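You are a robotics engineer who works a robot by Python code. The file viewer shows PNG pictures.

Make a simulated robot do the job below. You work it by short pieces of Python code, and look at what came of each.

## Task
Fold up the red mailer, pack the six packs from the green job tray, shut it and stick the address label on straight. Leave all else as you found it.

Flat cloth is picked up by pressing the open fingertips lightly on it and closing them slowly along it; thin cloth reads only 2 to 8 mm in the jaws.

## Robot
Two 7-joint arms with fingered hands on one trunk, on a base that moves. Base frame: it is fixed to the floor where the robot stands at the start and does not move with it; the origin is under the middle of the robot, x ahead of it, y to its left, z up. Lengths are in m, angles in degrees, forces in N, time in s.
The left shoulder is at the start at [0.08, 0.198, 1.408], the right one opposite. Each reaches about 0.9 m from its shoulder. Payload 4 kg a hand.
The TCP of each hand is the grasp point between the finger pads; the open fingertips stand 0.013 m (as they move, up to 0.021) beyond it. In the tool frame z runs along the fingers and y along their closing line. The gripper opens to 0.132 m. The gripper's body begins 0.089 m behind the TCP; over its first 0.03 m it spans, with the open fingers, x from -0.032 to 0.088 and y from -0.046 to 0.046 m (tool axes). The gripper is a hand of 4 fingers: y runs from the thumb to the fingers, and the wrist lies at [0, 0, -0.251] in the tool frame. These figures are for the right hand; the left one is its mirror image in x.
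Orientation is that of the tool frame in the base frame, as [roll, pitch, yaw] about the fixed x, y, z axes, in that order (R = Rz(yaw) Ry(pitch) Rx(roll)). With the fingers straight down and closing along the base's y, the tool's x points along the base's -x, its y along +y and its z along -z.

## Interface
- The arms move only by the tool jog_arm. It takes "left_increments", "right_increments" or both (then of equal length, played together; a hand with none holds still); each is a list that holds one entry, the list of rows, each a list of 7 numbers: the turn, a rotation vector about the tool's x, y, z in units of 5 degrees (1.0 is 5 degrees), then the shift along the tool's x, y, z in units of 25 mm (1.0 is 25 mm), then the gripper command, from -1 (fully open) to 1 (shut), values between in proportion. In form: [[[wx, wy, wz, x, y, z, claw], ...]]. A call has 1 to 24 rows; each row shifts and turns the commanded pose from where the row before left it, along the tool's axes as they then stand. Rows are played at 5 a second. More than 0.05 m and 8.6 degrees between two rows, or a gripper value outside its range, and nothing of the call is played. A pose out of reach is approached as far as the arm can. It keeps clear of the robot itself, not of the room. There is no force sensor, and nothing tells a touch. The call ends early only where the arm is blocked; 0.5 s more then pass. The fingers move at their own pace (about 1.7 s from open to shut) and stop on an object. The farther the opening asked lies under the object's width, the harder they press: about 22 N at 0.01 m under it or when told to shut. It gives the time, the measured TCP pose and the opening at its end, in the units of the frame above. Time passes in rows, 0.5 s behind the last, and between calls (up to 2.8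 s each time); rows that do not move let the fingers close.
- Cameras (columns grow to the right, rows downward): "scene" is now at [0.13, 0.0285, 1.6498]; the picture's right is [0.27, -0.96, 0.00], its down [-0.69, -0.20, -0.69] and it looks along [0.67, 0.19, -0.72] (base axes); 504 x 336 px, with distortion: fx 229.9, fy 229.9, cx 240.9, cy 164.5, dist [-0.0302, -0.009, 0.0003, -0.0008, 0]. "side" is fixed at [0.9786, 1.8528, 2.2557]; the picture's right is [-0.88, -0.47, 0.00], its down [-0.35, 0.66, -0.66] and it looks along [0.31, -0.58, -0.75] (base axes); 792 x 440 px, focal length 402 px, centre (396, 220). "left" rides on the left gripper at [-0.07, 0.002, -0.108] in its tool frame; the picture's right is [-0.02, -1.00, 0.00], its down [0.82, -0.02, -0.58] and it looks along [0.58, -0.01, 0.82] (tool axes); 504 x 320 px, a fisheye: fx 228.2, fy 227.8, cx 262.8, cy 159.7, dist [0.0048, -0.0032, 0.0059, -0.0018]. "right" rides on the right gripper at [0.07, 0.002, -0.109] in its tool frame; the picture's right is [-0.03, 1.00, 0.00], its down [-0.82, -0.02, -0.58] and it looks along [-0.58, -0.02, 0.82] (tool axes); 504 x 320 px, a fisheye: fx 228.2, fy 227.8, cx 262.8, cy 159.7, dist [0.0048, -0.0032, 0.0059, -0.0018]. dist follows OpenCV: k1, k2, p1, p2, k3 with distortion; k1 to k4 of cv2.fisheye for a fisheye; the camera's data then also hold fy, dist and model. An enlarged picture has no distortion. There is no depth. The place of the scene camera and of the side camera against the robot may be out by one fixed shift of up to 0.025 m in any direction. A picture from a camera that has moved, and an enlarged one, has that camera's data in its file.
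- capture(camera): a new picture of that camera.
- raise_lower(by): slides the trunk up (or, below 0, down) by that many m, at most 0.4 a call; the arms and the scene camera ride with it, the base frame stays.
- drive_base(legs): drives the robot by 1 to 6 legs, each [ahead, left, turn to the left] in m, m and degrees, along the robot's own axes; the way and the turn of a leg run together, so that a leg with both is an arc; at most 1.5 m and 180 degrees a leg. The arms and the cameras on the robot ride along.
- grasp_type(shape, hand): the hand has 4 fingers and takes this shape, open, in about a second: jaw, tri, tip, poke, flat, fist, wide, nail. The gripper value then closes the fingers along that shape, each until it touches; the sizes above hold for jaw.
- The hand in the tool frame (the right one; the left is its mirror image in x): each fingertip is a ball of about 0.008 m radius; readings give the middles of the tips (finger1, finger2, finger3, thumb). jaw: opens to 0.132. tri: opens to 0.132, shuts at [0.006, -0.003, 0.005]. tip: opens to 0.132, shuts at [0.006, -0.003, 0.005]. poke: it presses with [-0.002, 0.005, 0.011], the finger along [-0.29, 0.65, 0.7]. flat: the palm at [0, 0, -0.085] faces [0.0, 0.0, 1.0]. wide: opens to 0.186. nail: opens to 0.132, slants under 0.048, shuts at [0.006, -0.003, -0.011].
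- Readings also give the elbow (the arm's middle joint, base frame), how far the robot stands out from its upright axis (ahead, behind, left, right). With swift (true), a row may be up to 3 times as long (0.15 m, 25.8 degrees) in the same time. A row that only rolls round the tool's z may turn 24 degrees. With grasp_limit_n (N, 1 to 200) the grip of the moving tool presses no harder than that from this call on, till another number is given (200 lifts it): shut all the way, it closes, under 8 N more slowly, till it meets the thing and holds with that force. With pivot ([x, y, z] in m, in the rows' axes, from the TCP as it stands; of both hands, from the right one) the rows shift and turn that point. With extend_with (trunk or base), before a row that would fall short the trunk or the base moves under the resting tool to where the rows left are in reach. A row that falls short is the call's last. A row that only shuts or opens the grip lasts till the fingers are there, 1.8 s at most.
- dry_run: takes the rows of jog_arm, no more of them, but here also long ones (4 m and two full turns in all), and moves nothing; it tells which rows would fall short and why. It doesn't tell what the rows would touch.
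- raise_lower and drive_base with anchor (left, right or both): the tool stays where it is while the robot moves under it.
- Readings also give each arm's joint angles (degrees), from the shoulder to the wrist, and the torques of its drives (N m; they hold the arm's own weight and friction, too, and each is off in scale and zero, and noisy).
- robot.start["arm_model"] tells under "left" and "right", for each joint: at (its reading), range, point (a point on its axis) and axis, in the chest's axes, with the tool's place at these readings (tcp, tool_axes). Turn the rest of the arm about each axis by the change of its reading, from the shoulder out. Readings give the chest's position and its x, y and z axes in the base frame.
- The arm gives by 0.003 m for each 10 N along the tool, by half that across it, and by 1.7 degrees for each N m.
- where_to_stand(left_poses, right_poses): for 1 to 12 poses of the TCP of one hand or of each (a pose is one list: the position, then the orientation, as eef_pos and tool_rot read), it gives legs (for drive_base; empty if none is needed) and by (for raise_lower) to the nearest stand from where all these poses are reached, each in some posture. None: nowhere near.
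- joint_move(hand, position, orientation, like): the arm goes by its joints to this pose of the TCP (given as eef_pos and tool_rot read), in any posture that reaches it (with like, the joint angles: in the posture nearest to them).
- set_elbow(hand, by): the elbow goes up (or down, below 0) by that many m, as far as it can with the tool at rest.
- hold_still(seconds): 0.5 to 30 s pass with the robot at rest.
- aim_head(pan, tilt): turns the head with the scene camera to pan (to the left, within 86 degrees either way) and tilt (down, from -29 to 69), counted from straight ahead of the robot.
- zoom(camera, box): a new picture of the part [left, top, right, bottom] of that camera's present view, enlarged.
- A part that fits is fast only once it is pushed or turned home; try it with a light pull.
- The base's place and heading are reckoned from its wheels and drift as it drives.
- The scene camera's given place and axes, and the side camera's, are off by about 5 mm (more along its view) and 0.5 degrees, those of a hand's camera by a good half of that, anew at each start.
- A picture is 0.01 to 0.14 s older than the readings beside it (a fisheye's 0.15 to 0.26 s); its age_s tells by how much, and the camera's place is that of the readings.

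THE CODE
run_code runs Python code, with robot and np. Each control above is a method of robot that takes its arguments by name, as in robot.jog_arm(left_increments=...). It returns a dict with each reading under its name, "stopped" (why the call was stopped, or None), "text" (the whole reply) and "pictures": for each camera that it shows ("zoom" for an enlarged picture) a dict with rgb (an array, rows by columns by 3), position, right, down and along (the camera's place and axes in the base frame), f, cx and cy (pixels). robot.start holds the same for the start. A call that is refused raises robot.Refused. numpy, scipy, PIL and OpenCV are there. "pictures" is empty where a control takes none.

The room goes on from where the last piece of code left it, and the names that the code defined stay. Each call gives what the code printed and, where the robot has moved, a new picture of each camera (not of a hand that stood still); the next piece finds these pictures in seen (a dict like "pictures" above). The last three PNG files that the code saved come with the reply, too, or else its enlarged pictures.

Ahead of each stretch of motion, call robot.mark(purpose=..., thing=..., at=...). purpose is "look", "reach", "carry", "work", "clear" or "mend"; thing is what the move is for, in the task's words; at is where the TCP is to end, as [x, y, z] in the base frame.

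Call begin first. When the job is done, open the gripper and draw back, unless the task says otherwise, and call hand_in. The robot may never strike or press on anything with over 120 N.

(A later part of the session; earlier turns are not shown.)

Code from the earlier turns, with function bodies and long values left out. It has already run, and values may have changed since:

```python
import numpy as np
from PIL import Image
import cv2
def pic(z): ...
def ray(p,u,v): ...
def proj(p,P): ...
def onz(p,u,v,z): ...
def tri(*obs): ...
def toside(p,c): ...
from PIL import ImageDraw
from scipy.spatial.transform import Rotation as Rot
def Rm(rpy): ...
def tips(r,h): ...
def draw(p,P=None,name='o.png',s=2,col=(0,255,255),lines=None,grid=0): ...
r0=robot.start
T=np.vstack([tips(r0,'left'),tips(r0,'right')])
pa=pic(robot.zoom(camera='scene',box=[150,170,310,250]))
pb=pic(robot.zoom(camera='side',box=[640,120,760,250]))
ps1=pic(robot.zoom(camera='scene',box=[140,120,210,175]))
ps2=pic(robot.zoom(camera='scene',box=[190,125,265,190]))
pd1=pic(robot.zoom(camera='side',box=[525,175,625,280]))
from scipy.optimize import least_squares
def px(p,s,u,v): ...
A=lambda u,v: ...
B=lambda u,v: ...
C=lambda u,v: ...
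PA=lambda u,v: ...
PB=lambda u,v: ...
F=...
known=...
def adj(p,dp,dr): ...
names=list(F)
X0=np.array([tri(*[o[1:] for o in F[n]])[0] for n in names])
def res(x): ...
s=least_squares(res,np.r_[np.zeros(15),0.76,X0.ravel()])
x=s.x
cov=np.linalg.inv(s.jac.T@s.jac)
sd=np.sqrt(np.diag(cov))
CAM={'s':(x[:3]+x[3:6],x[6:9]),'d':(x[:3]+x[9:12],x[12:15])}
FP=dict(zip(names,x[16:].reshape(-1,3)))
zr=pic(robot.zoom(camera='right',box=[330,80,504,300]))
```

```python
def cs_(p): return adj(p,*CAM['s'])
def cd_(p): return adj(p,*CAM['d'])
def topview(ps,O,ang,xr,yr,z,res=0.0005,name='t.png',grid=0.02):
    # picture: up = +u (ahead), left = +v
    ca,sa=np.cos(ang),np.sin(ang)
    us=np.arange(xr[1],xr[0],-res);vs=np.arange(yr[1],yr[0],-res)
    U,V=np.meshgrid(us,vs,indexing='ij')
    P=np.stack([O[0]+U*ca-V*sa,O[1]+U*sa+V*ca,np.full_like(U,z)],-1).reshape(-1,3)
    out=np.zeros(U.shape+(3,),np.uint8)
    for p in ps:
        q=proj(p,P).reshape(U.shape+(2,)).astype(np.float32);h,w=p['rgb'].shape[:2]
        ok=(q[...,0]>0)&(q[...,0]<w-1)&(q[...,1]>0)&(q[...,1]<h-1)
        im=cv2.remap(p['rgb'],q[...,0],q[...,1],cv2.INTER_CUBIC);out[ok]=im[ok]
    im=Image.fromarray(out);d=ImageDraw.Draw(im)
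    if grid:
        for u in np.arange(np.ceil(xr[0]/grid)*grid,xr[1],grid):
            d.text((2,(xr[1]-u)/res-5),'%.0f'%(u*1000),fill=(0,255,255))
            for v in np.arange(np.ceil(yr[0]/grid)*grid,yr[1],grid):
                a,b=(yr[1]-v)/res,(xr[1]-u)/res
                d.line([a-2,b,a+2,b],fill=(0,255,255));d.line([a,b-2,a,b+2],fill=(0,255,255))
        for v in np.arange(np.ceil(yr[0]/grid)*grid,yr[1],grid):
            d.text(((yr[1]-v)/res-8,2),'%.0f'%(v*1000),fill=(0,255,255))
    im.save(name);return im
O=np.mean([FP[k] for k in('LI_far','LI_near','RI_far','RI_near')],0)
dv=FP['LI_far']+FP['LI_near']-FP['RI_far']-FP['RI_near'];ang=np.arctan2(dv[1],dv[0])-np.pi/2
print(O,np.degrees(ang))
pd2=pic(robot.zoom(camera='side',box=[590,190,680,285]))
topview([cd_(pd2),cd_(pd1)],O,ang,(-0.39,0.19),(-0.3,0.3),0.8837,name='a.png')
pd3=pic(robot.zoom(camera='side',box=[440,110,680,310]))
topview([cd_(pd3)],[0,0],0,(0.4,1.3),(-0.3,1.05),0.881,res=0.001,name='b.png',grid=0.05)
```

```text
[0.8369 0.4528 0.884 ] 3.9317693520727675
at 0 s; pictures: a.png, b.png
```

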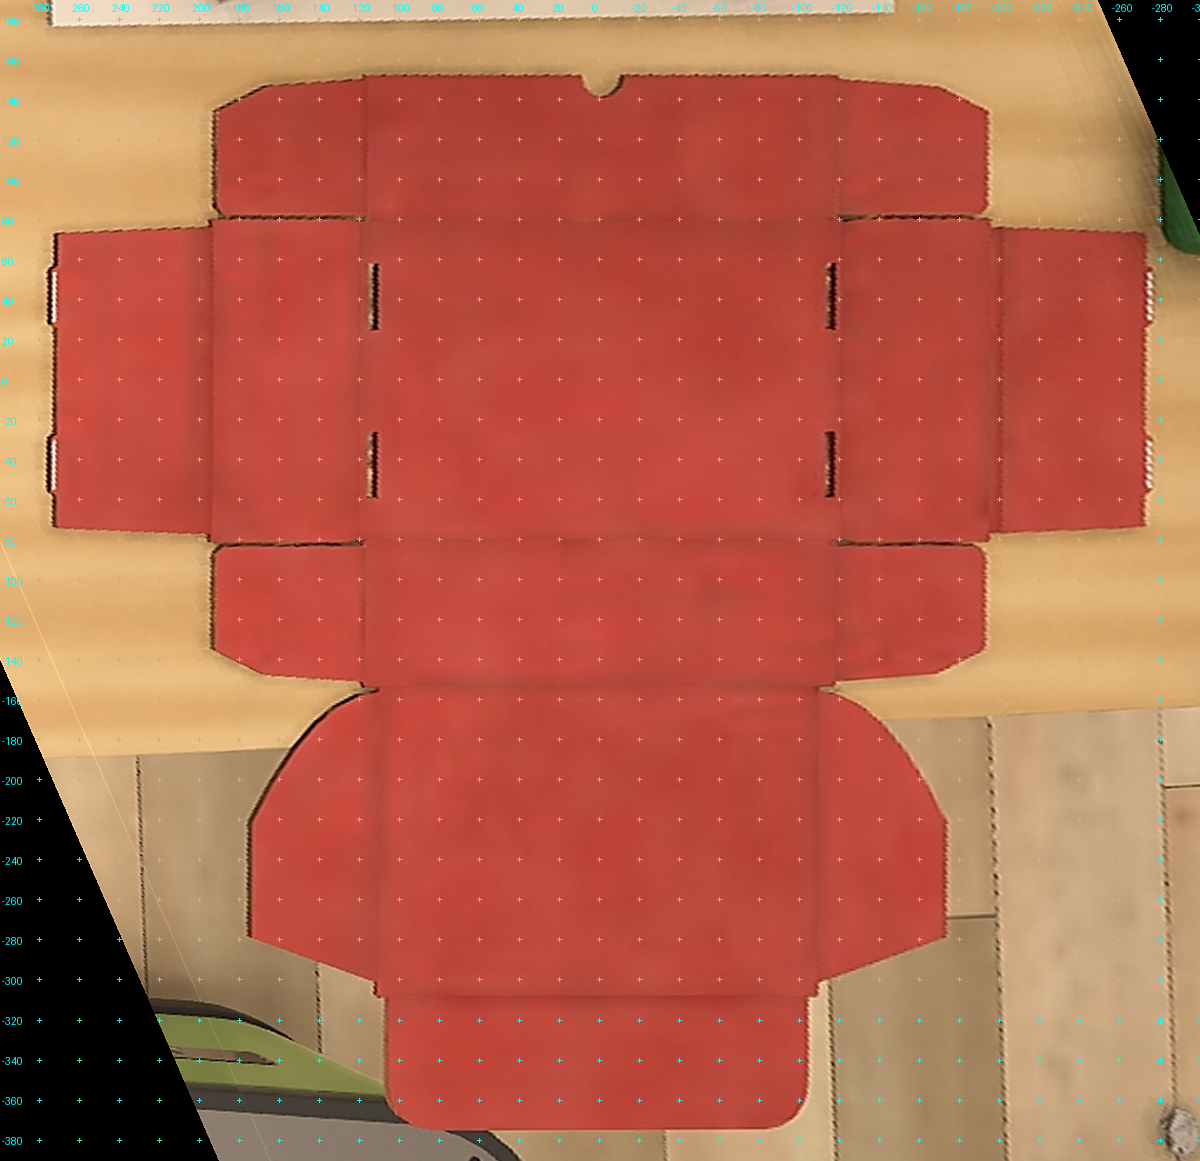

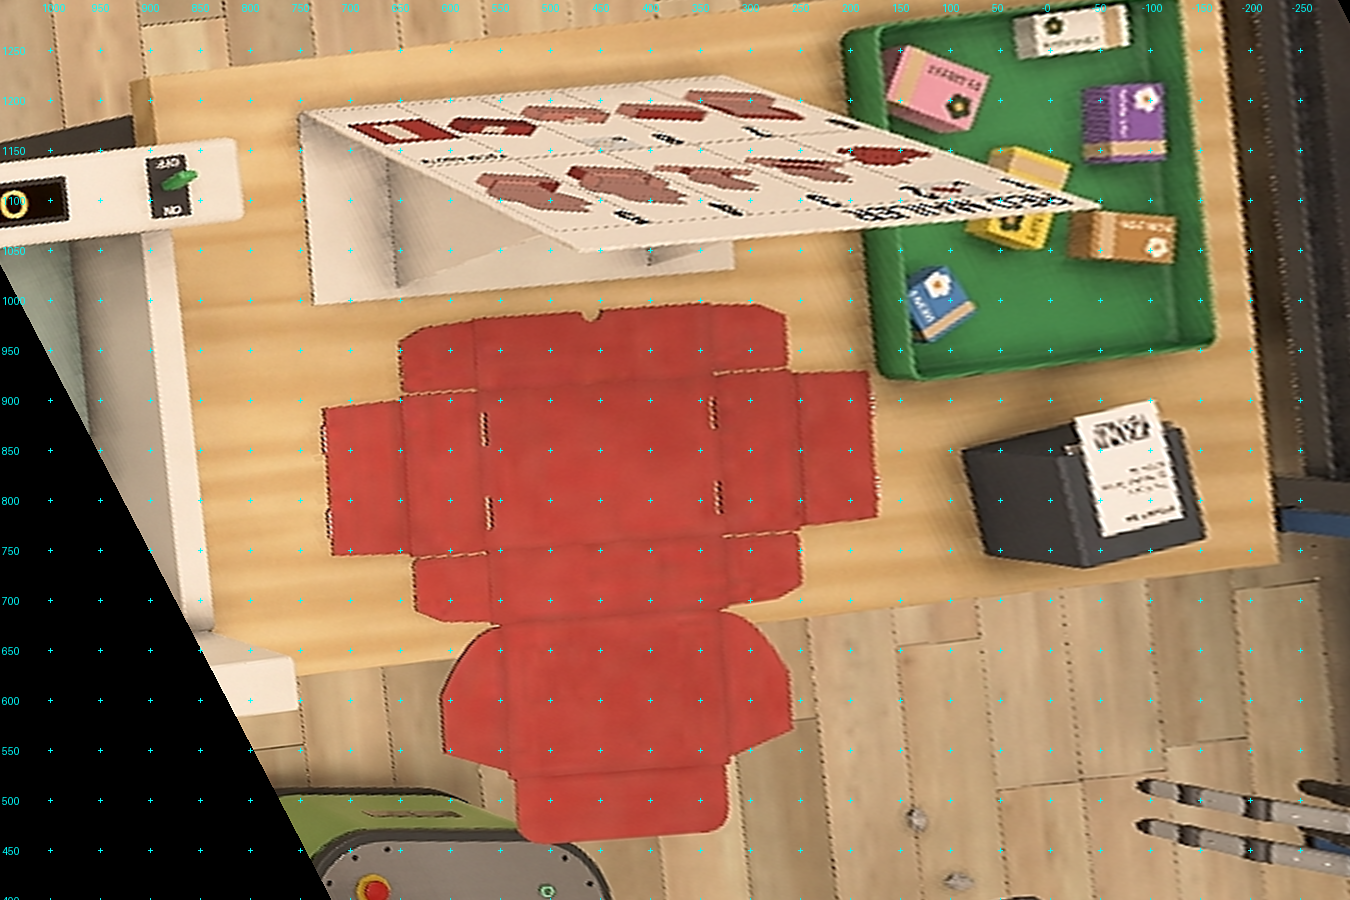

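```python
z=pic(robot.zoom(camera='side',box=[600,80,792,370]));draw(z,None,'a.png',2)
z=pic(robot.zoom(camera='side',box=[660,180,740,245]));draw(z,None,'b.png',2)
z=pic(robot.zoom(camera='scene',box=[0,60,260,240]));draw(z,None,'c.png',3);pz=z
S0=robot.start['pictures']
print(tri((cs_(S0['scene']),153,77),(cd_(S0['side']),524,208.1)),tri((cs_(S0['scene']),237,84),(cd_(S0['side']),542.5,142.9)))
```

```text
(array([1.0348, 0.7351, 1.144 ]), [0.0010642814760377418, 0.0010642814760378023]) (array([1.0706, 0.3231, 1.1469]), [0.0002808766087011492, 0.000280876608701048])
at 0 s; pictures: a.png, b.png, c.png
```

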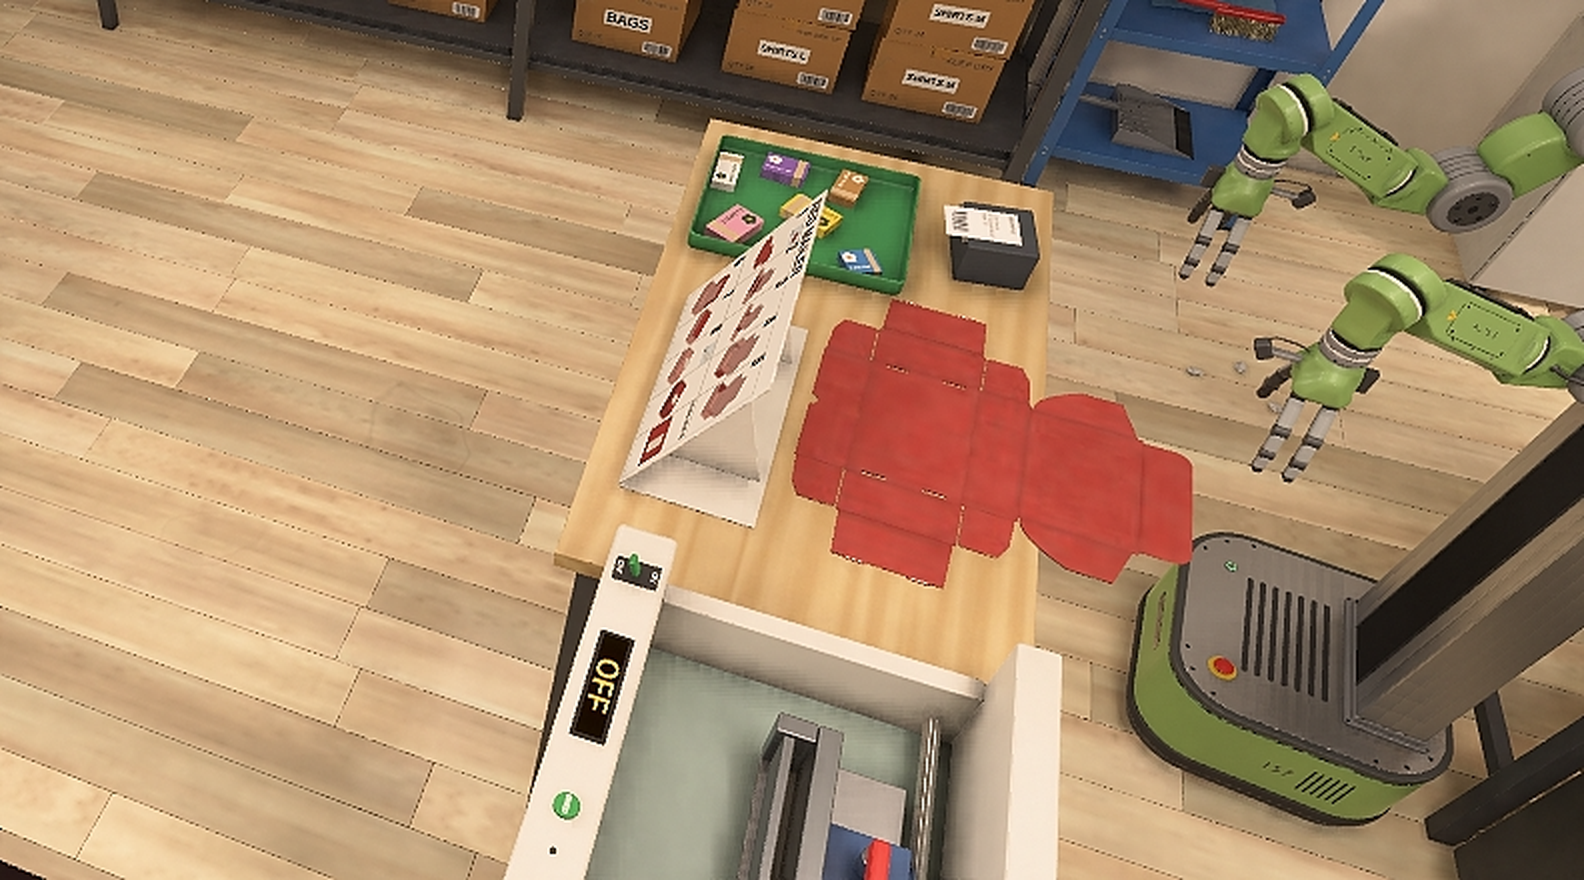

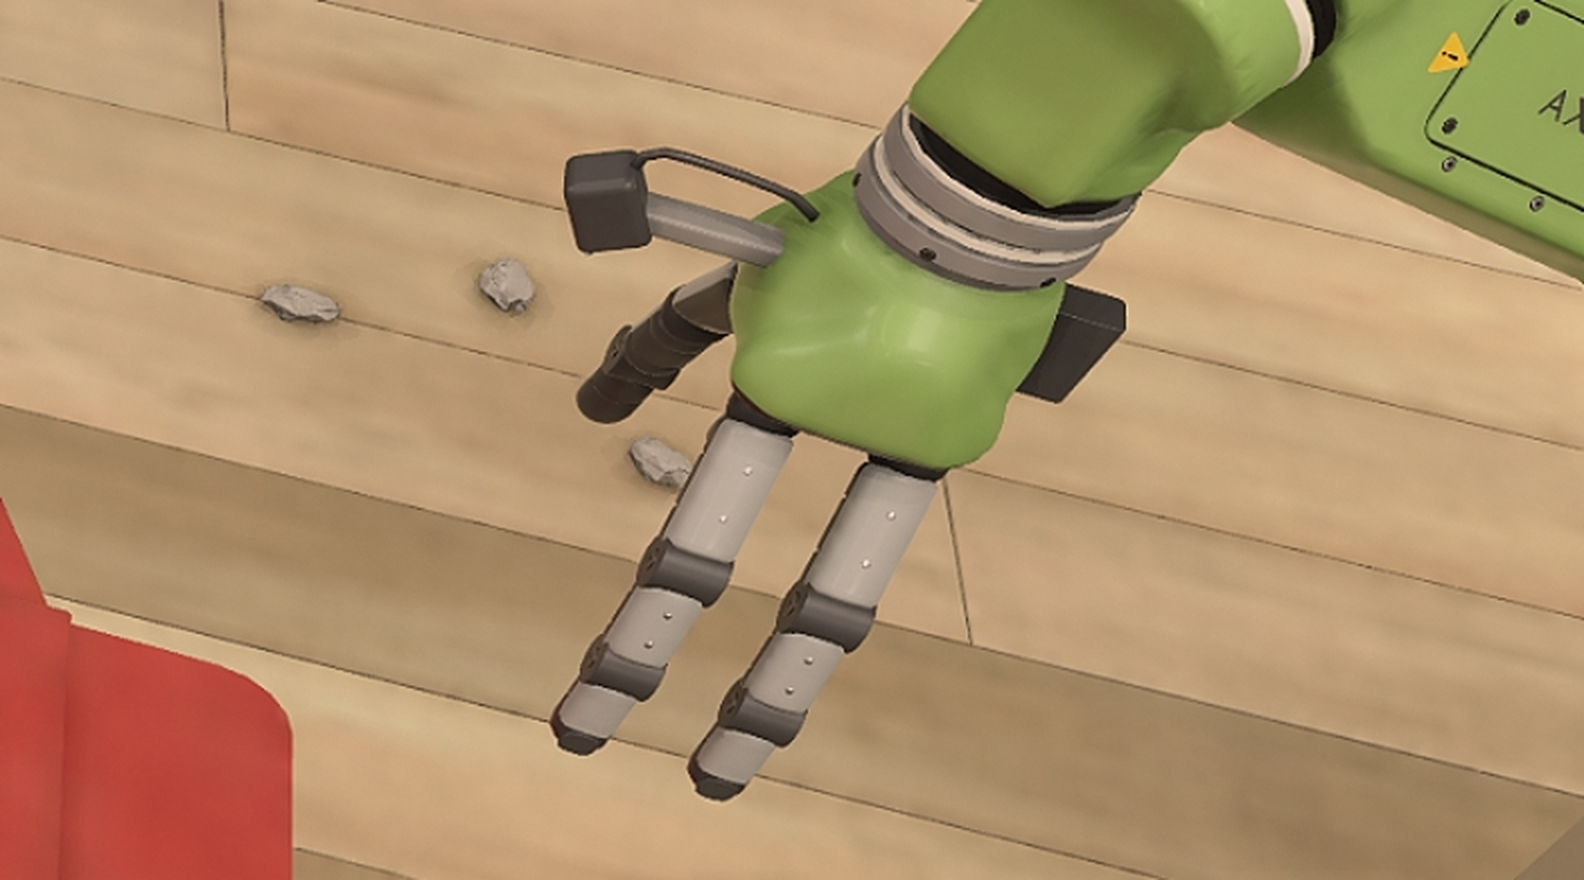

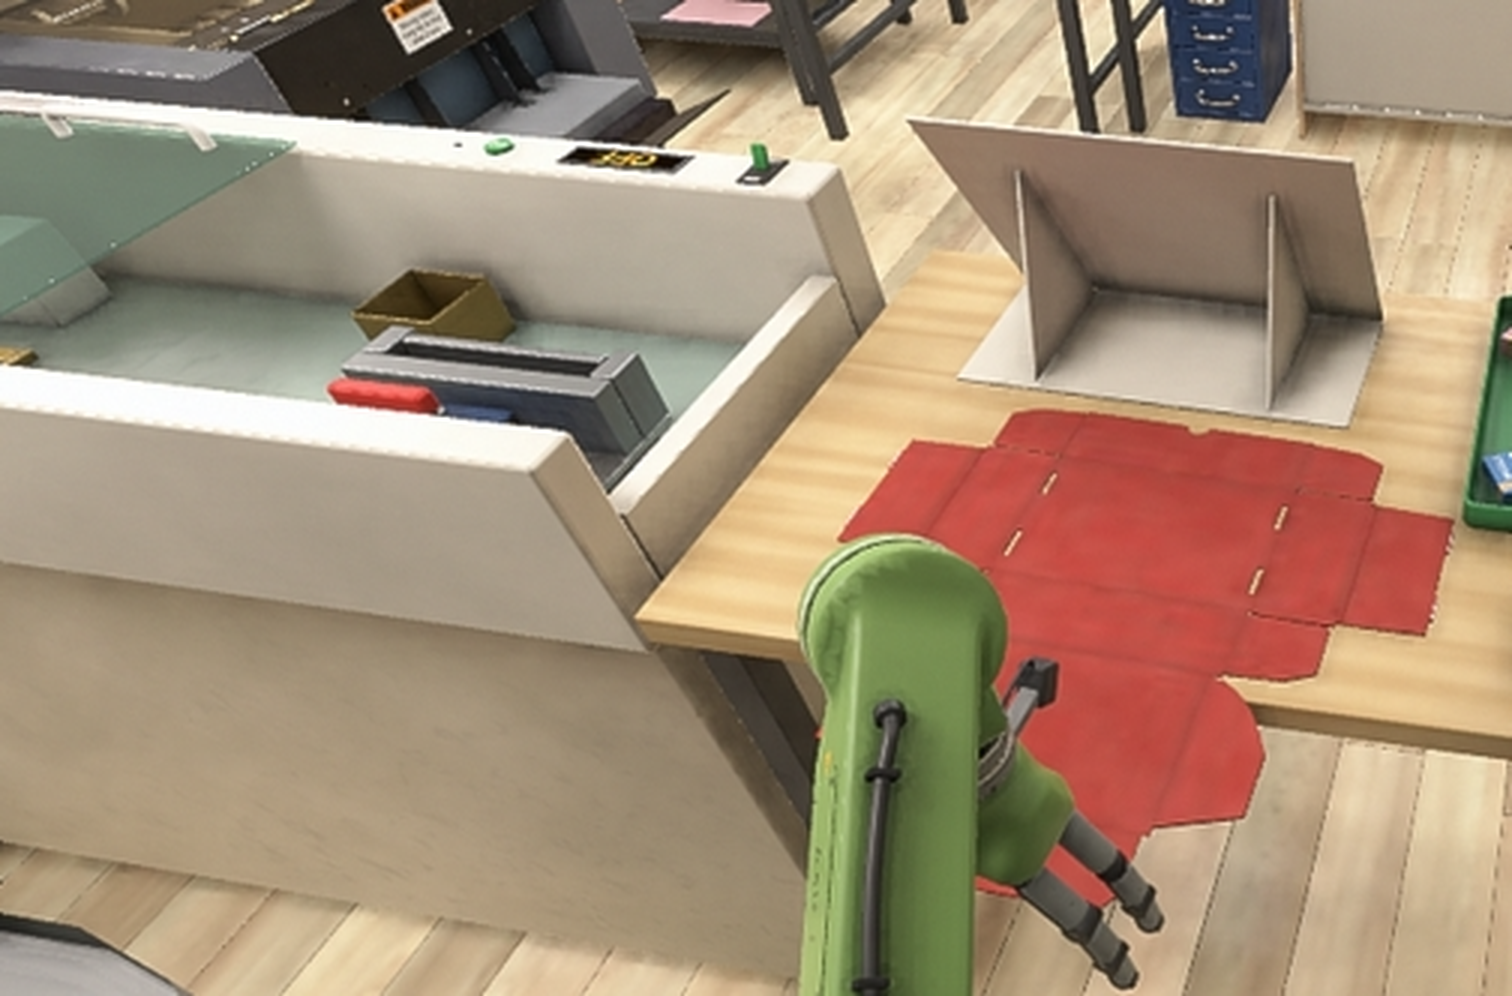

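```python
AM=robot.start['arm_model']
def fk(h,q):
    m=AM[h];R=np.eye(3);t=np.zeros(3);pts=[];axs=[]
    for i in range(7):
        a=np.array(m['axis'][i]);a=a/np.linalg.norm(a);p=np.array(m['point'][i])
        pts.append(R@p+t);axs.append(R@a)
        Ri=Rot.from_rotvec(a*np.radians(q[i]-m['at'][i])).as_matrix()
        t=R@(p-Ri@p)+t;R=R@Ri
    return R@np.array(m['tcp'])+t,R@np.array(m['tool_axes']).T,np.array(pts),np.array(axs)
def ik(h,P,R,q0,chest,n=60,w=None):
    cp,cR=chest;Pc=cR.T@(np.array(P)-cp);Rc=cR.T@R;q=np.array(q0,float);rg=np.array(AM[h]['range'])
    for it in range(n):
        p,Rr,pts,axs=fk(h,q)
        e=np.r_[Pc-p,0.3*Rot.from_matrix(Rc@Rr.T).as_rotvec()]
        if np.linalg.norm(e)<2e-4:break
        J=np.vstack([np.cross(axs,p-pts).T,0.3*axs.T])
        W=np.ones(7)
        for k in range(2):
            Jw=J*W;dq=W*(Jw.T@np.linalg.solve(Jw@Jw.T+1e-4*np.eye(6),e))
            dq=np.degrees(dq);dq*=min(1,15/(np.abs(dq).max()+1e-9))
            bad=((q+dq>rg[:,1]-2)&(dq>0))|((q+dq<rg[:,0]+2)&(dq<0))
            if not bad.any():break
            W[bad]=0.02
        q=np.clip(q+dq,rg[:,0]+1,rg[:,1]-1)
    p,Rr,pts,axs=fk(h,q)
    return q,np.linalg.norm(Pc-p),np.degrees(np.linalg.norm(Rot.from_matrix(Rc@Rr.T).as_rotvec())),pts@cR.T+cp
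def Rz(a): return Rot.from_euler('z',a,degrees=True).as_matrix()
def Ry(a): return Rot.from_euler('y',a,degrees=True).as_matrix()
def Rx(a): return Rot.from_euler('x',a,degrees=True).as_matrix()
RD=Rm([180,0,180])
def chest_at(x,y,hd,z=1.409): return np.array([x,y,z])+Rz(hd)@[0.004,0.0016,0],Rz(hd)
# machine on the left, label box, tray
S=cs_(pz);D=cd_(S0['side'])
print('machine corner',tri((S,568/3,431/3),(D,520.3+0,0)) if 0 else '')
zd=cd_(pic(robot.zoom(camera='side',box=[600,80,792,370])))
for a,b in(((568,431),(1017,646)),((533,470),(1061,656)),((835,163),(620,526)),((806,200),(677,540))):
    print(tri((S,a[0]/3,a[1]/3),(zd,b[0]/2,b[1]/2)))
for uv in ((1357,622),(1345,718),(1388,570),(1428,750)):
    print('column foot',onz(zd,uv[0]/2,uv[1]/2,0.3))
for uv in ((1173,625),(1200,545),(1185,690),(1350,810)):
    print('base',onz(zd,uv[0]/2,uv[1]/2,0.3))
```

```text
machine corner 
(array([0.6802, 0.8776, 1.0244]), [0.0022454011274903795, 0.0022454011274902603])
(array([0.6331, 0.8688, 1.0246]), [0.0013334259758532644, 0.0013334259758531143])
(array([1.1409, 0.9281, 1.0248]), [0.00020963568373141145, 0.00020963568373133761])
(array([1.0701, 0.9155, 1.022 ]), [0.0018940842701244685, 0.0018940842701242236])
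column foot [-0.0466 -0.043   0.3   ]
column foot [-0.0285  0.1859  0.3   ]
column foot [-0.0987 -0.2002  0.3   ]
column foot [-0.1543  0.188   0.3   ]
base [0.2532 0.1205 0.3   ]
base [ 0.2228 -0.0986  0.3   ]
base [0.2225 0.2553 0.3   ]
base [-0.037   0.3696  0.3   ]
at 0 s; pictures: 022_zoom.png
```

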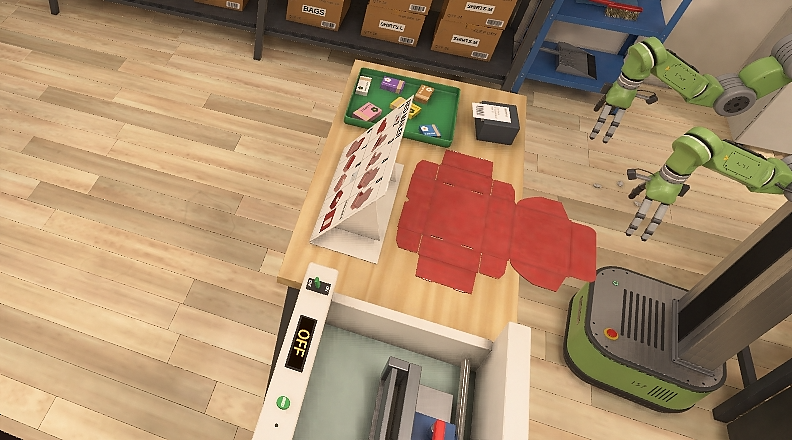

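```python
BOX={'O':np.array([0.8369,0.4528,0.8837]),'a':3.93}
def Bp(u,v,z=0,box=None):
    b=box or BOX;return b['O']+Rz(b['a'])@np.array([u,v,z])/1000
def toB(P,box=None):
    b=box or BOX;return (np.array(P)-b['O'])@Rz(b['a'])*1000
def Rdown(psi=0,lean_u=0,lean_v=0):
    # lean: where the wrist goes (deg), in the box frame
    return Rz(BOX['a'])@Ry(lean_u)@Rx(-lean_v)@Rz(psi)@RD
def Raxes(zdir,ydir):
    z=np.array(zdir,float);z/=np.linalg.norm(z);y=np.array(ydir,float);y-=z*(y@z);y/=np.linalg.norm(y)
    return Rz(BOX['a'])@np.stack([np.cross(y,z),y,z],1)
def follow(h,q,P0,R0,P1,R1,chest,n=12):
    rv=Rot.from_matrix(R1@R0.T).as_rotvec()
    for t in np.linspace(0,1,n+1)[1:]:
        q,e,a,pts=ik(h,P0+(P1-P0)*t,Rot.from_rotvec(rv*t).as_matrix()@R0,q,chest)
    return q,e,a,pts
b2={'O':Bp(-50,0),'a':3.93}
ch=chest_at(0.32,0.41,4)
qL=np.array(AM['left']['at']);qR=np.array(AM['right']['at'])
def show(h,q0,P,R,ch):
    p,R0,_,_=fk(h,q0);q,e,a,pts=follow(h,q0,ch[0]+ch[1]@p,ch[1]@R0,P,R,ch)
    print(h,np.round(q),'err %.4f %.1f'%(e,a),'|',[tuple(np.round(toB(x,b2)).astype(int)) for x in pts[[2,3,4,5]]]);return q
np.set_printoptions(legacy='1.25')
show('left',qL,Bp(0,65,12,b2),Rdown(0,0,12),ch)
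show('right',qR,Bp(130,-60,5,b2),Rdown(90,8,0),ch)
show('left',qL,Bp(0,250,5,b2),Rdown(0,0,8),ch)
show('right',qR,Bp(0,-250,5,b2),Rdown(0,0,-8),ch)
show('left',qL,Bp(0,175,40,b2),Rdown(-90,0,0),ch)
show('right',qR,Bp(0,-175,40,b2),Rdown(90,0,0),ch)
for yd in ([0,0,1],[0,0,-1]):
    R=Raxes([0.5,0.866,0],yd);print(R[:,0])
    q=show('right',qR,Bp(-160,-90,0,b2),R,ch)
    q=show('right',q,Bp(-90,-90,90,b2),Rz(4)@Ry(25)@Rz(-4)@R,ch)
```

```text
left [ -11.  -15.   53.   60.   51. -117.  141.] err 0.0000 0.0 | [(-431, 199, 364), (-302, 175, 253), (-202, 156, 230), (0, 117, 258)]
right [-15.  57. -20.  47. 146. 112. -22.] err 0.0001 0.0 | [(-251, -169, 434), (-125, -136, 322), (-35, -112, 276), (165, -60, 254)]
left [  14.  -13.   49.   61.   51. -124.  121.] err 0.0001 0.0 | [(-424, 182, 362), (-299, 213, 248), (-200, 237, 226), (0, 285, 254)]
right [ 12.  17. -15. 105. 135. 139.  27.] err 0.0000 0.0 | [(-338, -214, 365), (-296, -223, 199), (-194, -244, 193), (0, -285, 254)]
left [  -2.  -10.   40.   77.   52. -138.   55.] err 0.0000 0.0 | [(-417, 192, 360), (-301, 187, 233), (-197, 183, 229), (0, 175, 291)]
right [ -4.   7.   6. 100. 118. 150. -57.] err 0.0000 0.0 | [(-366, -203, 359), (-293, -197, 203), (-190, -189, 209), (0, -175, 291)]
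[-0.8983  0.4395  0.    ]
right [ 65. -12. -19.  91. 163. 163. -34.] err 0.0762 14.2 | [(-402, -171, 361), (-427, -119, 200), (-399, -178, 118), (-323, -338, 11)]
right [ 47.  -4. -20. 123. 163. 163.  23.] err 0.1200 25.7 | [(-395, -195, 358), (-419, -170, 190), (-349, -244, 170), (-208, -393, 205)]
[ 0.8983 -0.4395  0.    ]
right [  46.   -9.  -24.   89.  128. -130.  102.] err 0.0000 0.0 | [(-406, -185, 360), (-449, -140, 199), (-406, -184, 115), (-286, -308, 0)]
right [  30.  -14.  -16.  116.  114. -111.  144.] err 0.0000 0.0 | [(-422, -184, 362), (-467, -158, 199), (-384, -205, 156), (-204, -308, 143)]
at 0 s; pictures: none, as the robot has not moved
```

```python
ST={'r':robot.start};LOG=[]
CMD={}
def meas(h,r=None):
    r=r or ST['r'];return np.array(r[h+'_eef_pos']),Rm(r[h+'_tool_rot'])
def sync(hs=('left','right')):
    for h in hs:
        P,R=meas(h);CMD[h]=[P,R,CMD.get(h,[0,0,-1.0])[2]]
def upd(r): ST['r']=r;LOG.append({k:v for k,v in r.items() if k!='pictures'});return r
sync()
robot.mark(purpose='reach',thing='red mailer',at=[0.85,0.40,0.987])
r=upd(robot.drive_base(legs=[[0.335,0.378,4]]));print(r['text'])
r=upd(robot.aim_head(pan=0,tilt=60));sync()
print(r['pictures'].keys())
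```

```text
time: 3.5
left_eef_pos: [0.7027, 0.7574, 0.9858]
left_tool_rot: [-179.9, -0.2, -175.1]
left_gripper_width: 0.1321
left_shape: jaw
left_fingertips: [[-0.0183, 0.0741, 0.005], [0.0184, 0.0746, 0.0056], [0.0182, -0.074, 0.005], [-0.0187, -0.0733, 0.0059]]
left_joint angles: [22.6, -28.1, 69.6, 70.5, 58.8, -146.3, 126.1]
left_joint torques: [-0.89, 8.82, 11.36, 9.84, 0.08, -0.23, -0.29]
left_elbow: [0.4381, 0.6196, 1.1558]
right_eef_pos: [0.8532, 0.4015, 0.9866]
right_tool_rot: [-179.9, -0.2, -175.1]
right_gripper_width: 0.1318
right_shape: jaw
right_fingertips: [[0.0178, 0.0744, 0.0057], [-0.0183, 0.0737, 0.0053], [-0.0178, -0.0735, 0.0043], [0.0178, -0.0742, 0.0053]]
right_joint angles: [-20.3, 33.7, -11.4, 95.8, 105.4, 164.3, 35.7]
right_joint torques: [0.81, 11.63, 10.19, 5.9, -0.19, 0.16, 0.38]
right_elbow: [0.591, 0.2781, 1.1261]
trunk travel left (down, up): [-0.818, 0.022]
robot x, y, heading: [0.3223, 0.3866, 5.2]
stands out: [0.591, 0.275, 0.419, 0.283]
chest position: [0.3257, 0.3894, 1.4083]
chest axes: [[0.9963, 0.0853, -0.0031], [-0.0853, 0.9964, -0.0015], [0.003, 0.0017, 1.0]]
head pan, tilt: [15.8, 46.1]
dict_keys([])
at 5 s; pictures: scene, right, left, side
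```

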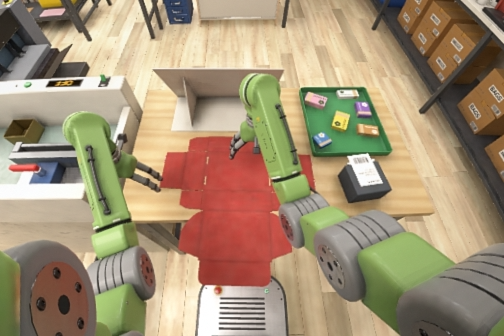

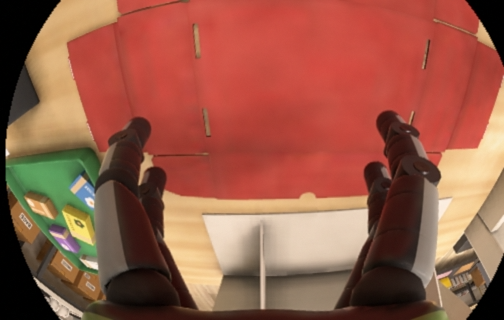

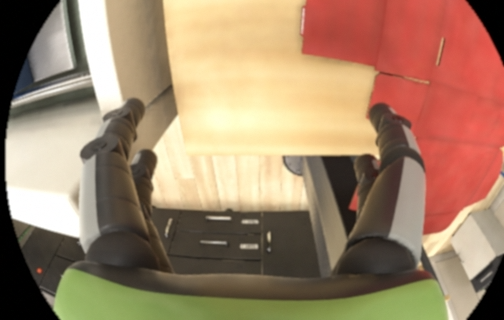

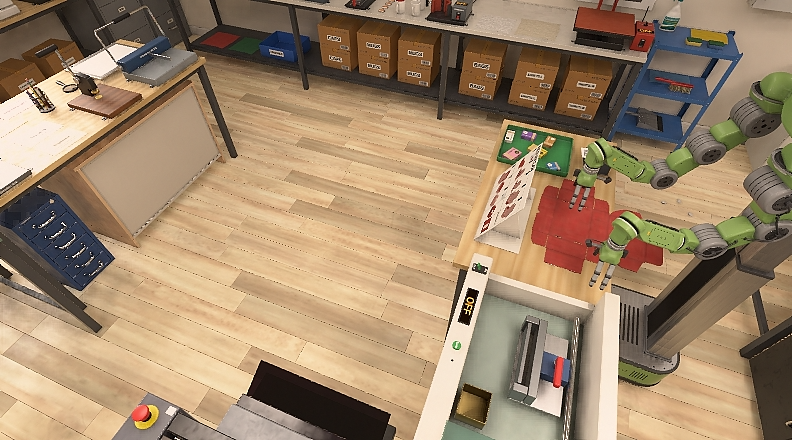

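```python
ANG0=dict(F=0,B=0,L=0,T=0,FEl=0,FEr=0,BEl=0,BEr=0,Sl=0,Sr=0,R1l=0,R1r=0,R2l=0,R2r=0,Dl=0,Dr=0)
def hinge(p,ax,a):
    M=np.eye(4);R=Rot.from_rotvec(np.array(ax,float)*np.radians(a)).as_matrix();p=np.array([p[0],p[1],-1.0]);M[:3,:3]=R;M[:3,3]=p-R@p;return M
def frames(A):
    Fm={'base':np.eye(4)}
    Fm['F']=hinge((80,0),(0,-1,0),A['F']);Fm['B']=hinge((-80,0),(0,1,0),A['B'])
    Fm['L']=Fm['B']@hinge((-153.5,0),(0,1,0),A['L']);Fm['T']=Fm['L']@hinge((-308,0),(0,1,0),A['T'])
    for s,k in((1,'l'),(-1,'r')):
        Fm['FE'+k]=Fm['F']@hinge((0,s*117.5),(s,0,0),A['FE'+k]);Fm['BE'+k]=Fm['B']@hinge((0,s*117.5),(s,0,0),A['BE'+k])
        Fm['S'+k]=hinge((0,s*120.5),(s,0,0),A['S'+k]);Fm['R'+k]=Fm['S'+k]@hinge((0,s*194),(s,0,0),A['R1'+k])
        Fm['I'+k]=Fm['R'+k]@hinge((0,s*200),(s,0,0),A['R2'+k]);Fm['D'+k]=Fm['L']@hinge((0,s*110),(s,0,0),A['D'+k])
    return Fm
POLY={'base':[(80,120.5),(80,-120.5),(-80,-120.5),(-80,120.5)],
'F':[(80,118.5),(152.5,118.5),(152.5,11),(144.7,7.8),(141.5,0),(144.7,-7.8),(152.5,-11),(152.5,-118.5),(80,-118.5)],
'B':[(-80,118.5),(-153.5,118.5),(-153.5,-118.5),(-80,-118.5)],
'L':[(-153.5,110.5),(-308,110.5),(-308,-110.5),(-153.5,-110.5)],
'T':[(-308,106),(-352,106),(-368,99.5),(-374.5,84),(-374.5,-84),(-368,-99.5),(-352,-106),(-308,-106)]}
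for s,k in((1,'l'),(-1,'r')):
    m=lambda L:[(u,s*v) for u,v in L]
    POLY['FE'+k]=m([(82.5,117.5),(82.5,189),(86,193),(134,193),(146.5,168),(150.5,117.5)])
    POLY['BE'+k]=m([(-82.5,117.5),(-82.5,189),(-86,193),(-134,193),(-147,168),(-151,117.5)])
    POLY['S'+k]=m([(80,120.5),(80,194),(-80,194),(-80,120.5)]);POLY['R'+k]=m([(76.5,194),(76.5,200),(-76.5,200),(-76.5,194)])
    POLY['I'+k]=m([(76.5,200),(73,272),(56,272),(54,276),(29,276),(27,272),(-27,272),(-29,276),(-54,276),(-56,272),(-73,272),(-76.5,200)])
    POLY['D'+k]=m([(-155,110),(-156.5,120),(-170,141),(-193,159),(-221,174.5),(-278,174.5),(-300,110)])
def ppt(pan,u,v,A,w=0,box=None):
    q=frames(A)[pan]@np.array([u,v,w,1.0]);return Bp(*q[:3],box=box)
def outline(A,box=None,only=None):
    Fm=frames(A);L=[]
    for k,P in POLY.items():
        if only and k not in only: continue
        q=np.array([[u,v,0,1] for u,v in P+P[:1]])@Fm[k].T;L.append([Bp(*x[:3],box=box) for x in q])
    if not only or 'base' in only:
        for s in(1,-1):
            for t in(1,-1): L.append([Bp(t*u,s*v,0,box) for u,v in((25.5,112),(58,112),(58,116),(25.5,116),(25.5,112))])
    return L
ANG=dict(ANG0)
zs=pic(robot.zoom(camera='scene',box=[110,120,340,295]));draw(zs,tips(r,'left'),'a.png',3,lines=outline(ANG))
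zr=seen['right'];draw(zr,tips(r,'right'),'b.png',3,lines=outline(ANG))
zl=seen['left'];draw(zl,tips(r,'left'),'c.png',3,lines=outline(ANG))
```

```text
at 5 s; pictures: a.png, b.png, c.png
```

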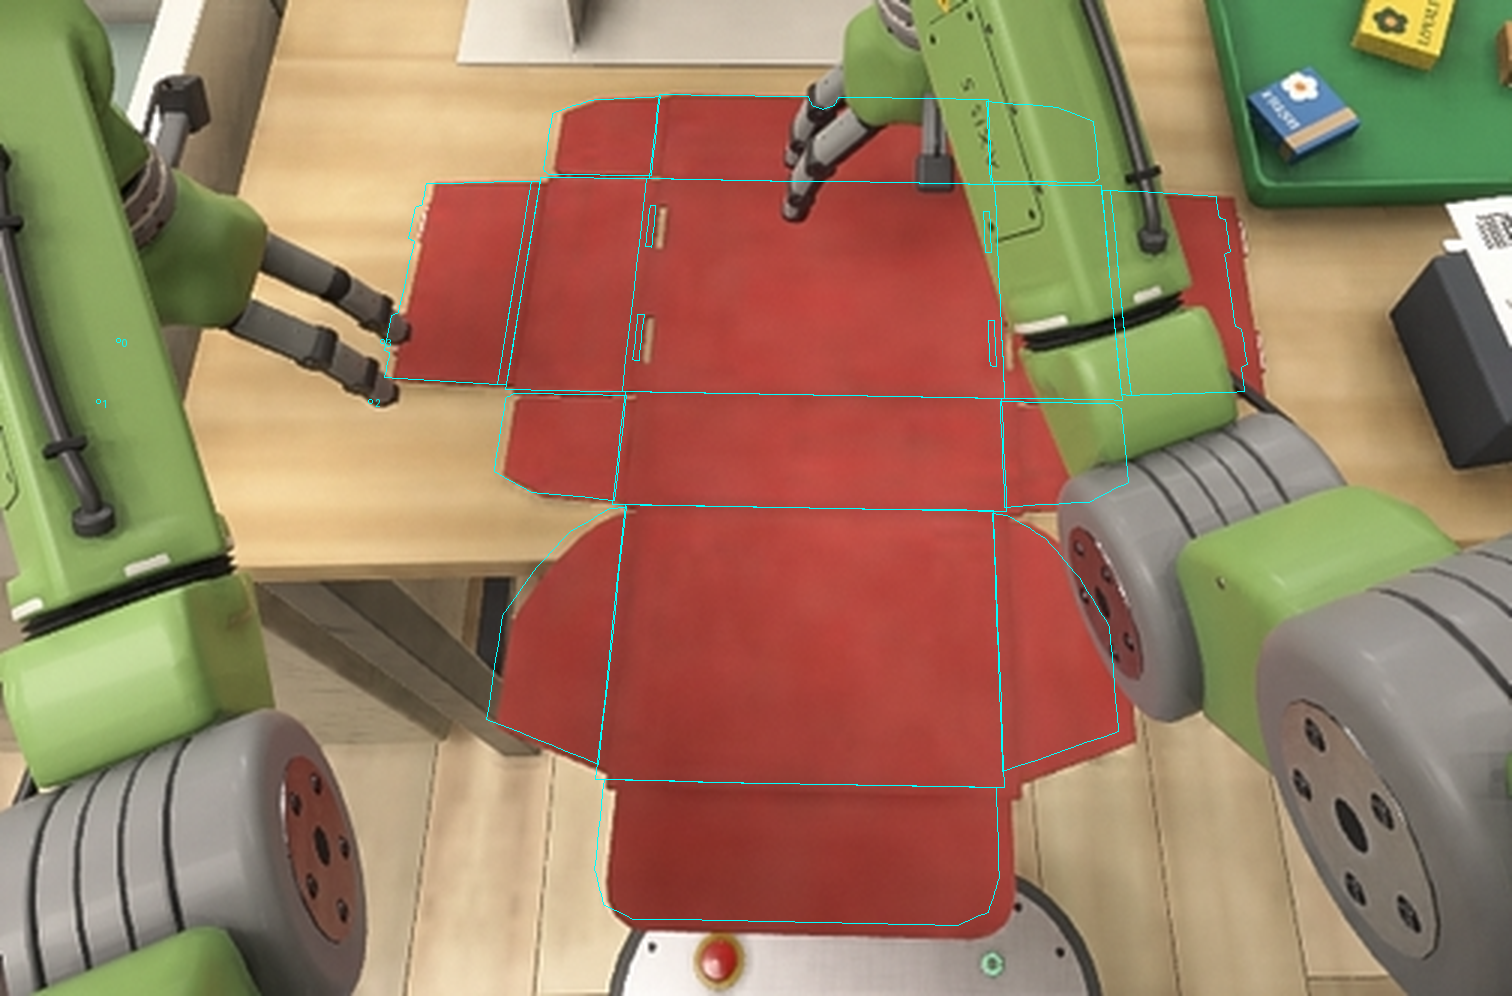

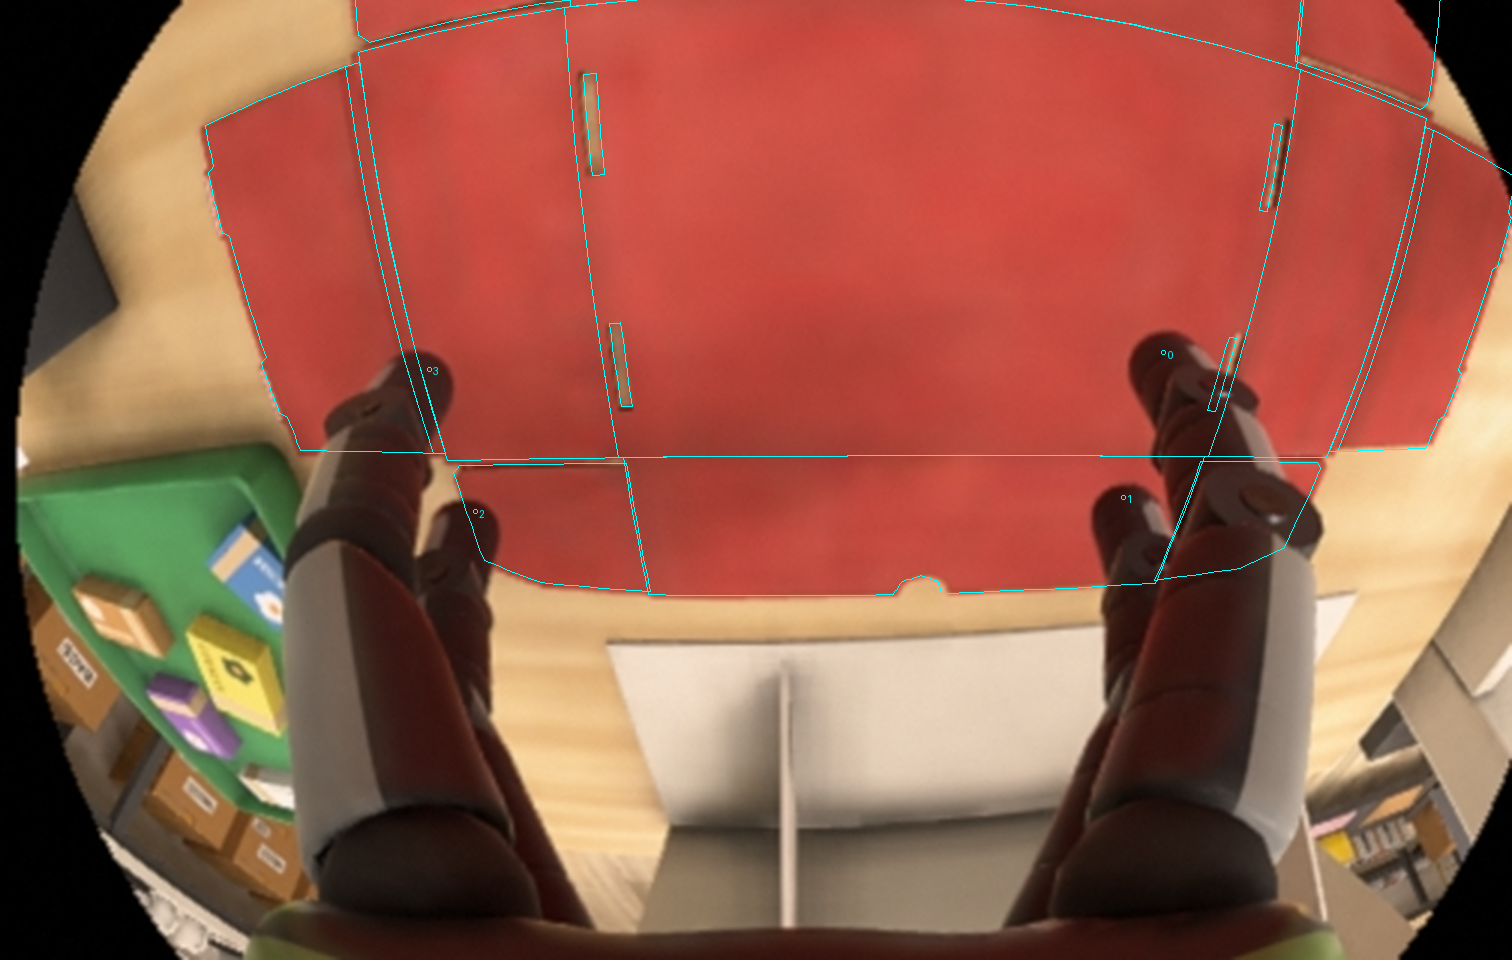

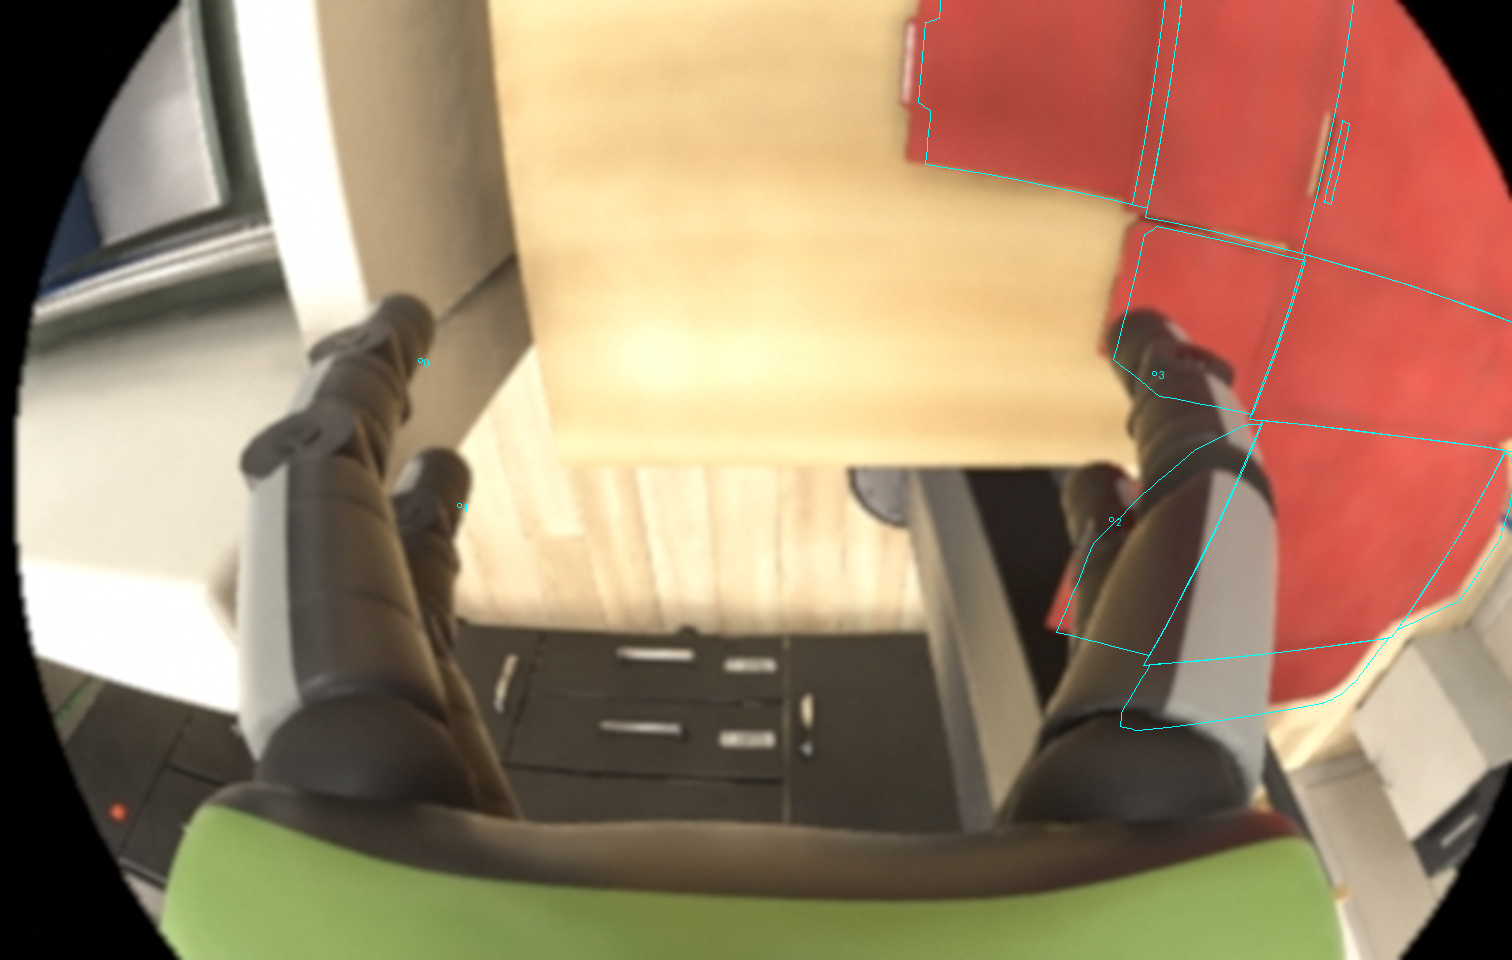

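```python
def cadj(p,c):
    # c: shift (camera axes) and turn (camera axes)
    M=np.stack([p['right'],p['down'],p['along']],1);return adj(p,M@c[:3],M@c[3:6])
zdd=pic(robot.zoom(camera='side',box=[525,160,675,295]))
TL,TR=tips(r,'left'),tips(r,'right')
OBS=[]
def ob(cam,p,s,kind,X,u,v,sig=1.0): OBS.append((cam,p,kind,X,(u+.5)/s-.5,(v+.5)/s-.5,sig))
for X,uv in [((-58,-116),(581,73)),((-25.5,-112),(604,176)),((25.5,-116),(609,322)),((58,-112),(632,408)),((-58,116),(1291,121)),((-73,-272),(204,125)),((73,-272),(299,450)),((73,272),(1433,448)),((152.5,-11),(897,596)),((152.5,11),(944,594)),((134,-193),(486,562))]: ob('right',zr,3,'b',X,*uv,0.8)
for i,uv in enumerate([(1166,366),(1122,515),(467,530),(420,384)]): ob('right',zr,3,'w',TR[i],*uv,1.5)
for X,uv in [((-73,272),(906,160)),((-25.5,116),(1324,112)),((-58,116),(1309,194)),((-80,194),(1124,211)),((-134,193),(1099,351)),((-278,174.5),(1046,625))]: ob('left',zl,3,'b',X,*uv,0.8)
for i,uv in enumerate([(402,327),(441,478),(1094,492),(1144,343)]): ob('left',zl,3,'w',TL[i],*uv,1.5)
for X,uv in [((73,272),(435,185)),((-73,272),(396,380)),((152.5,118.5),(666,97)),((73,-272),(1234,198)),((-308,110.5),(607,787)),((-308,-110.5),(1021,799)),((-278,-174.5),(1137,741)),((-278,174.5),(497,728)),((-134,193),(503,476))]: ob('scene',zs,3,'b',X,*uv,0.6)
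for X,uv in [(TL[2],(385,391)),(TL[3],(398,327)),(TR[0],(794,208)),(TR[1],(796,154))]: ob('scene',zs,3,'w',X,*uv,0.8)
def res(x):
    box={'O':x[:3],'a':x[3]};c={'right':x[4:10],'left':x[10:16],'scene':x[16:22]}
    r=[(x[:2]-[0.8369,0.4528])/0.006,[(x[2]-0.8837)/0.002,(x[3]-3.93)/0.5]]
    for k in('right','left'): r+= [c[k][:3]/0.004,c[k][3:]/np.radians(0.35)]
    r+=[c['scene'][:3]/0.012,c['scene'][3:]/np.radians(0.5)]
    for cam,p,kind,X,u,v,sig in OBS:
        P=Bp(*X,box=box) if kind=='b' else X
        r.append((proj(cadj(p,c[cam]),P)[0]-[u,v])/sig)
    return np.concatenate(r)
s=least_squares(res,np.r_[BOX['O'],BOX['a'],np.zeros(18)]);x=s.x
print(x[:4],s.cost,len(s.fun),np.sqrt(np.diag(np.linalg.inv(s.jac.T@s.jac)))[:4])
CC={'right':x[4:10],'left':x[10:16],'scene':x[16:22]}
for k in CC:print(k,CC[k][:3]*1000,np.degrees(CC[k][3:]))
print(np.round(s.fun[22:],1))
BOX={'O':x[:3].copy(),'a':x[3]}
draw(cd_(zdd),np.vstack([TL,TR]),'a.png',2,lines=outline(ANG))
```

```text
[0.8323 0.4541 0.8821 4.2784] 25.37524558292328 98 [0.0006 0.0005 0.0007 0.1339]
right [ 1.8315 -3.5437  1.6116] [ 0.2348 -0.1352 -0.1696]
left [3.7584 6.0022 1.393 ] [-0.1769  0.1036  0.0183]
scene [-5.3671  8.8082  8.2537] [ 0.3683 -0.346  -0.3536]
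[ 0.5 -0.7 -0.1 -1.6  0.2  0.2  0.3 -0.6 -1.2  0.  -0.  -0.   0.4  0.6 -0.2 -0.5  0.   0.1  1.1  0.4 -0.6  0.2 -0.6  1.3 -0.3  0.4 -0.1 -0.2 -0.2
  0.8 -0.2  0.2  0.5  0.3 -0.6 -0.1  1.1 -0.1 -0.9  0.6  0.1 -0.2 -0.   0.6 -0.  -0.1  1.2 -0.1 -1.  -0.7  0.4 -0.  -1.5 -0.1  2.2 -0.9 -0.6  0.
  0.   0.6  0.5 -1.1  0.2 -0.6 -0.4 -0.9  0.4 -0.7 -0.9  0.4 -1.3  1.9  0.3  0.7  0.7  1.8]
at 5 s; pictures: a.png
```

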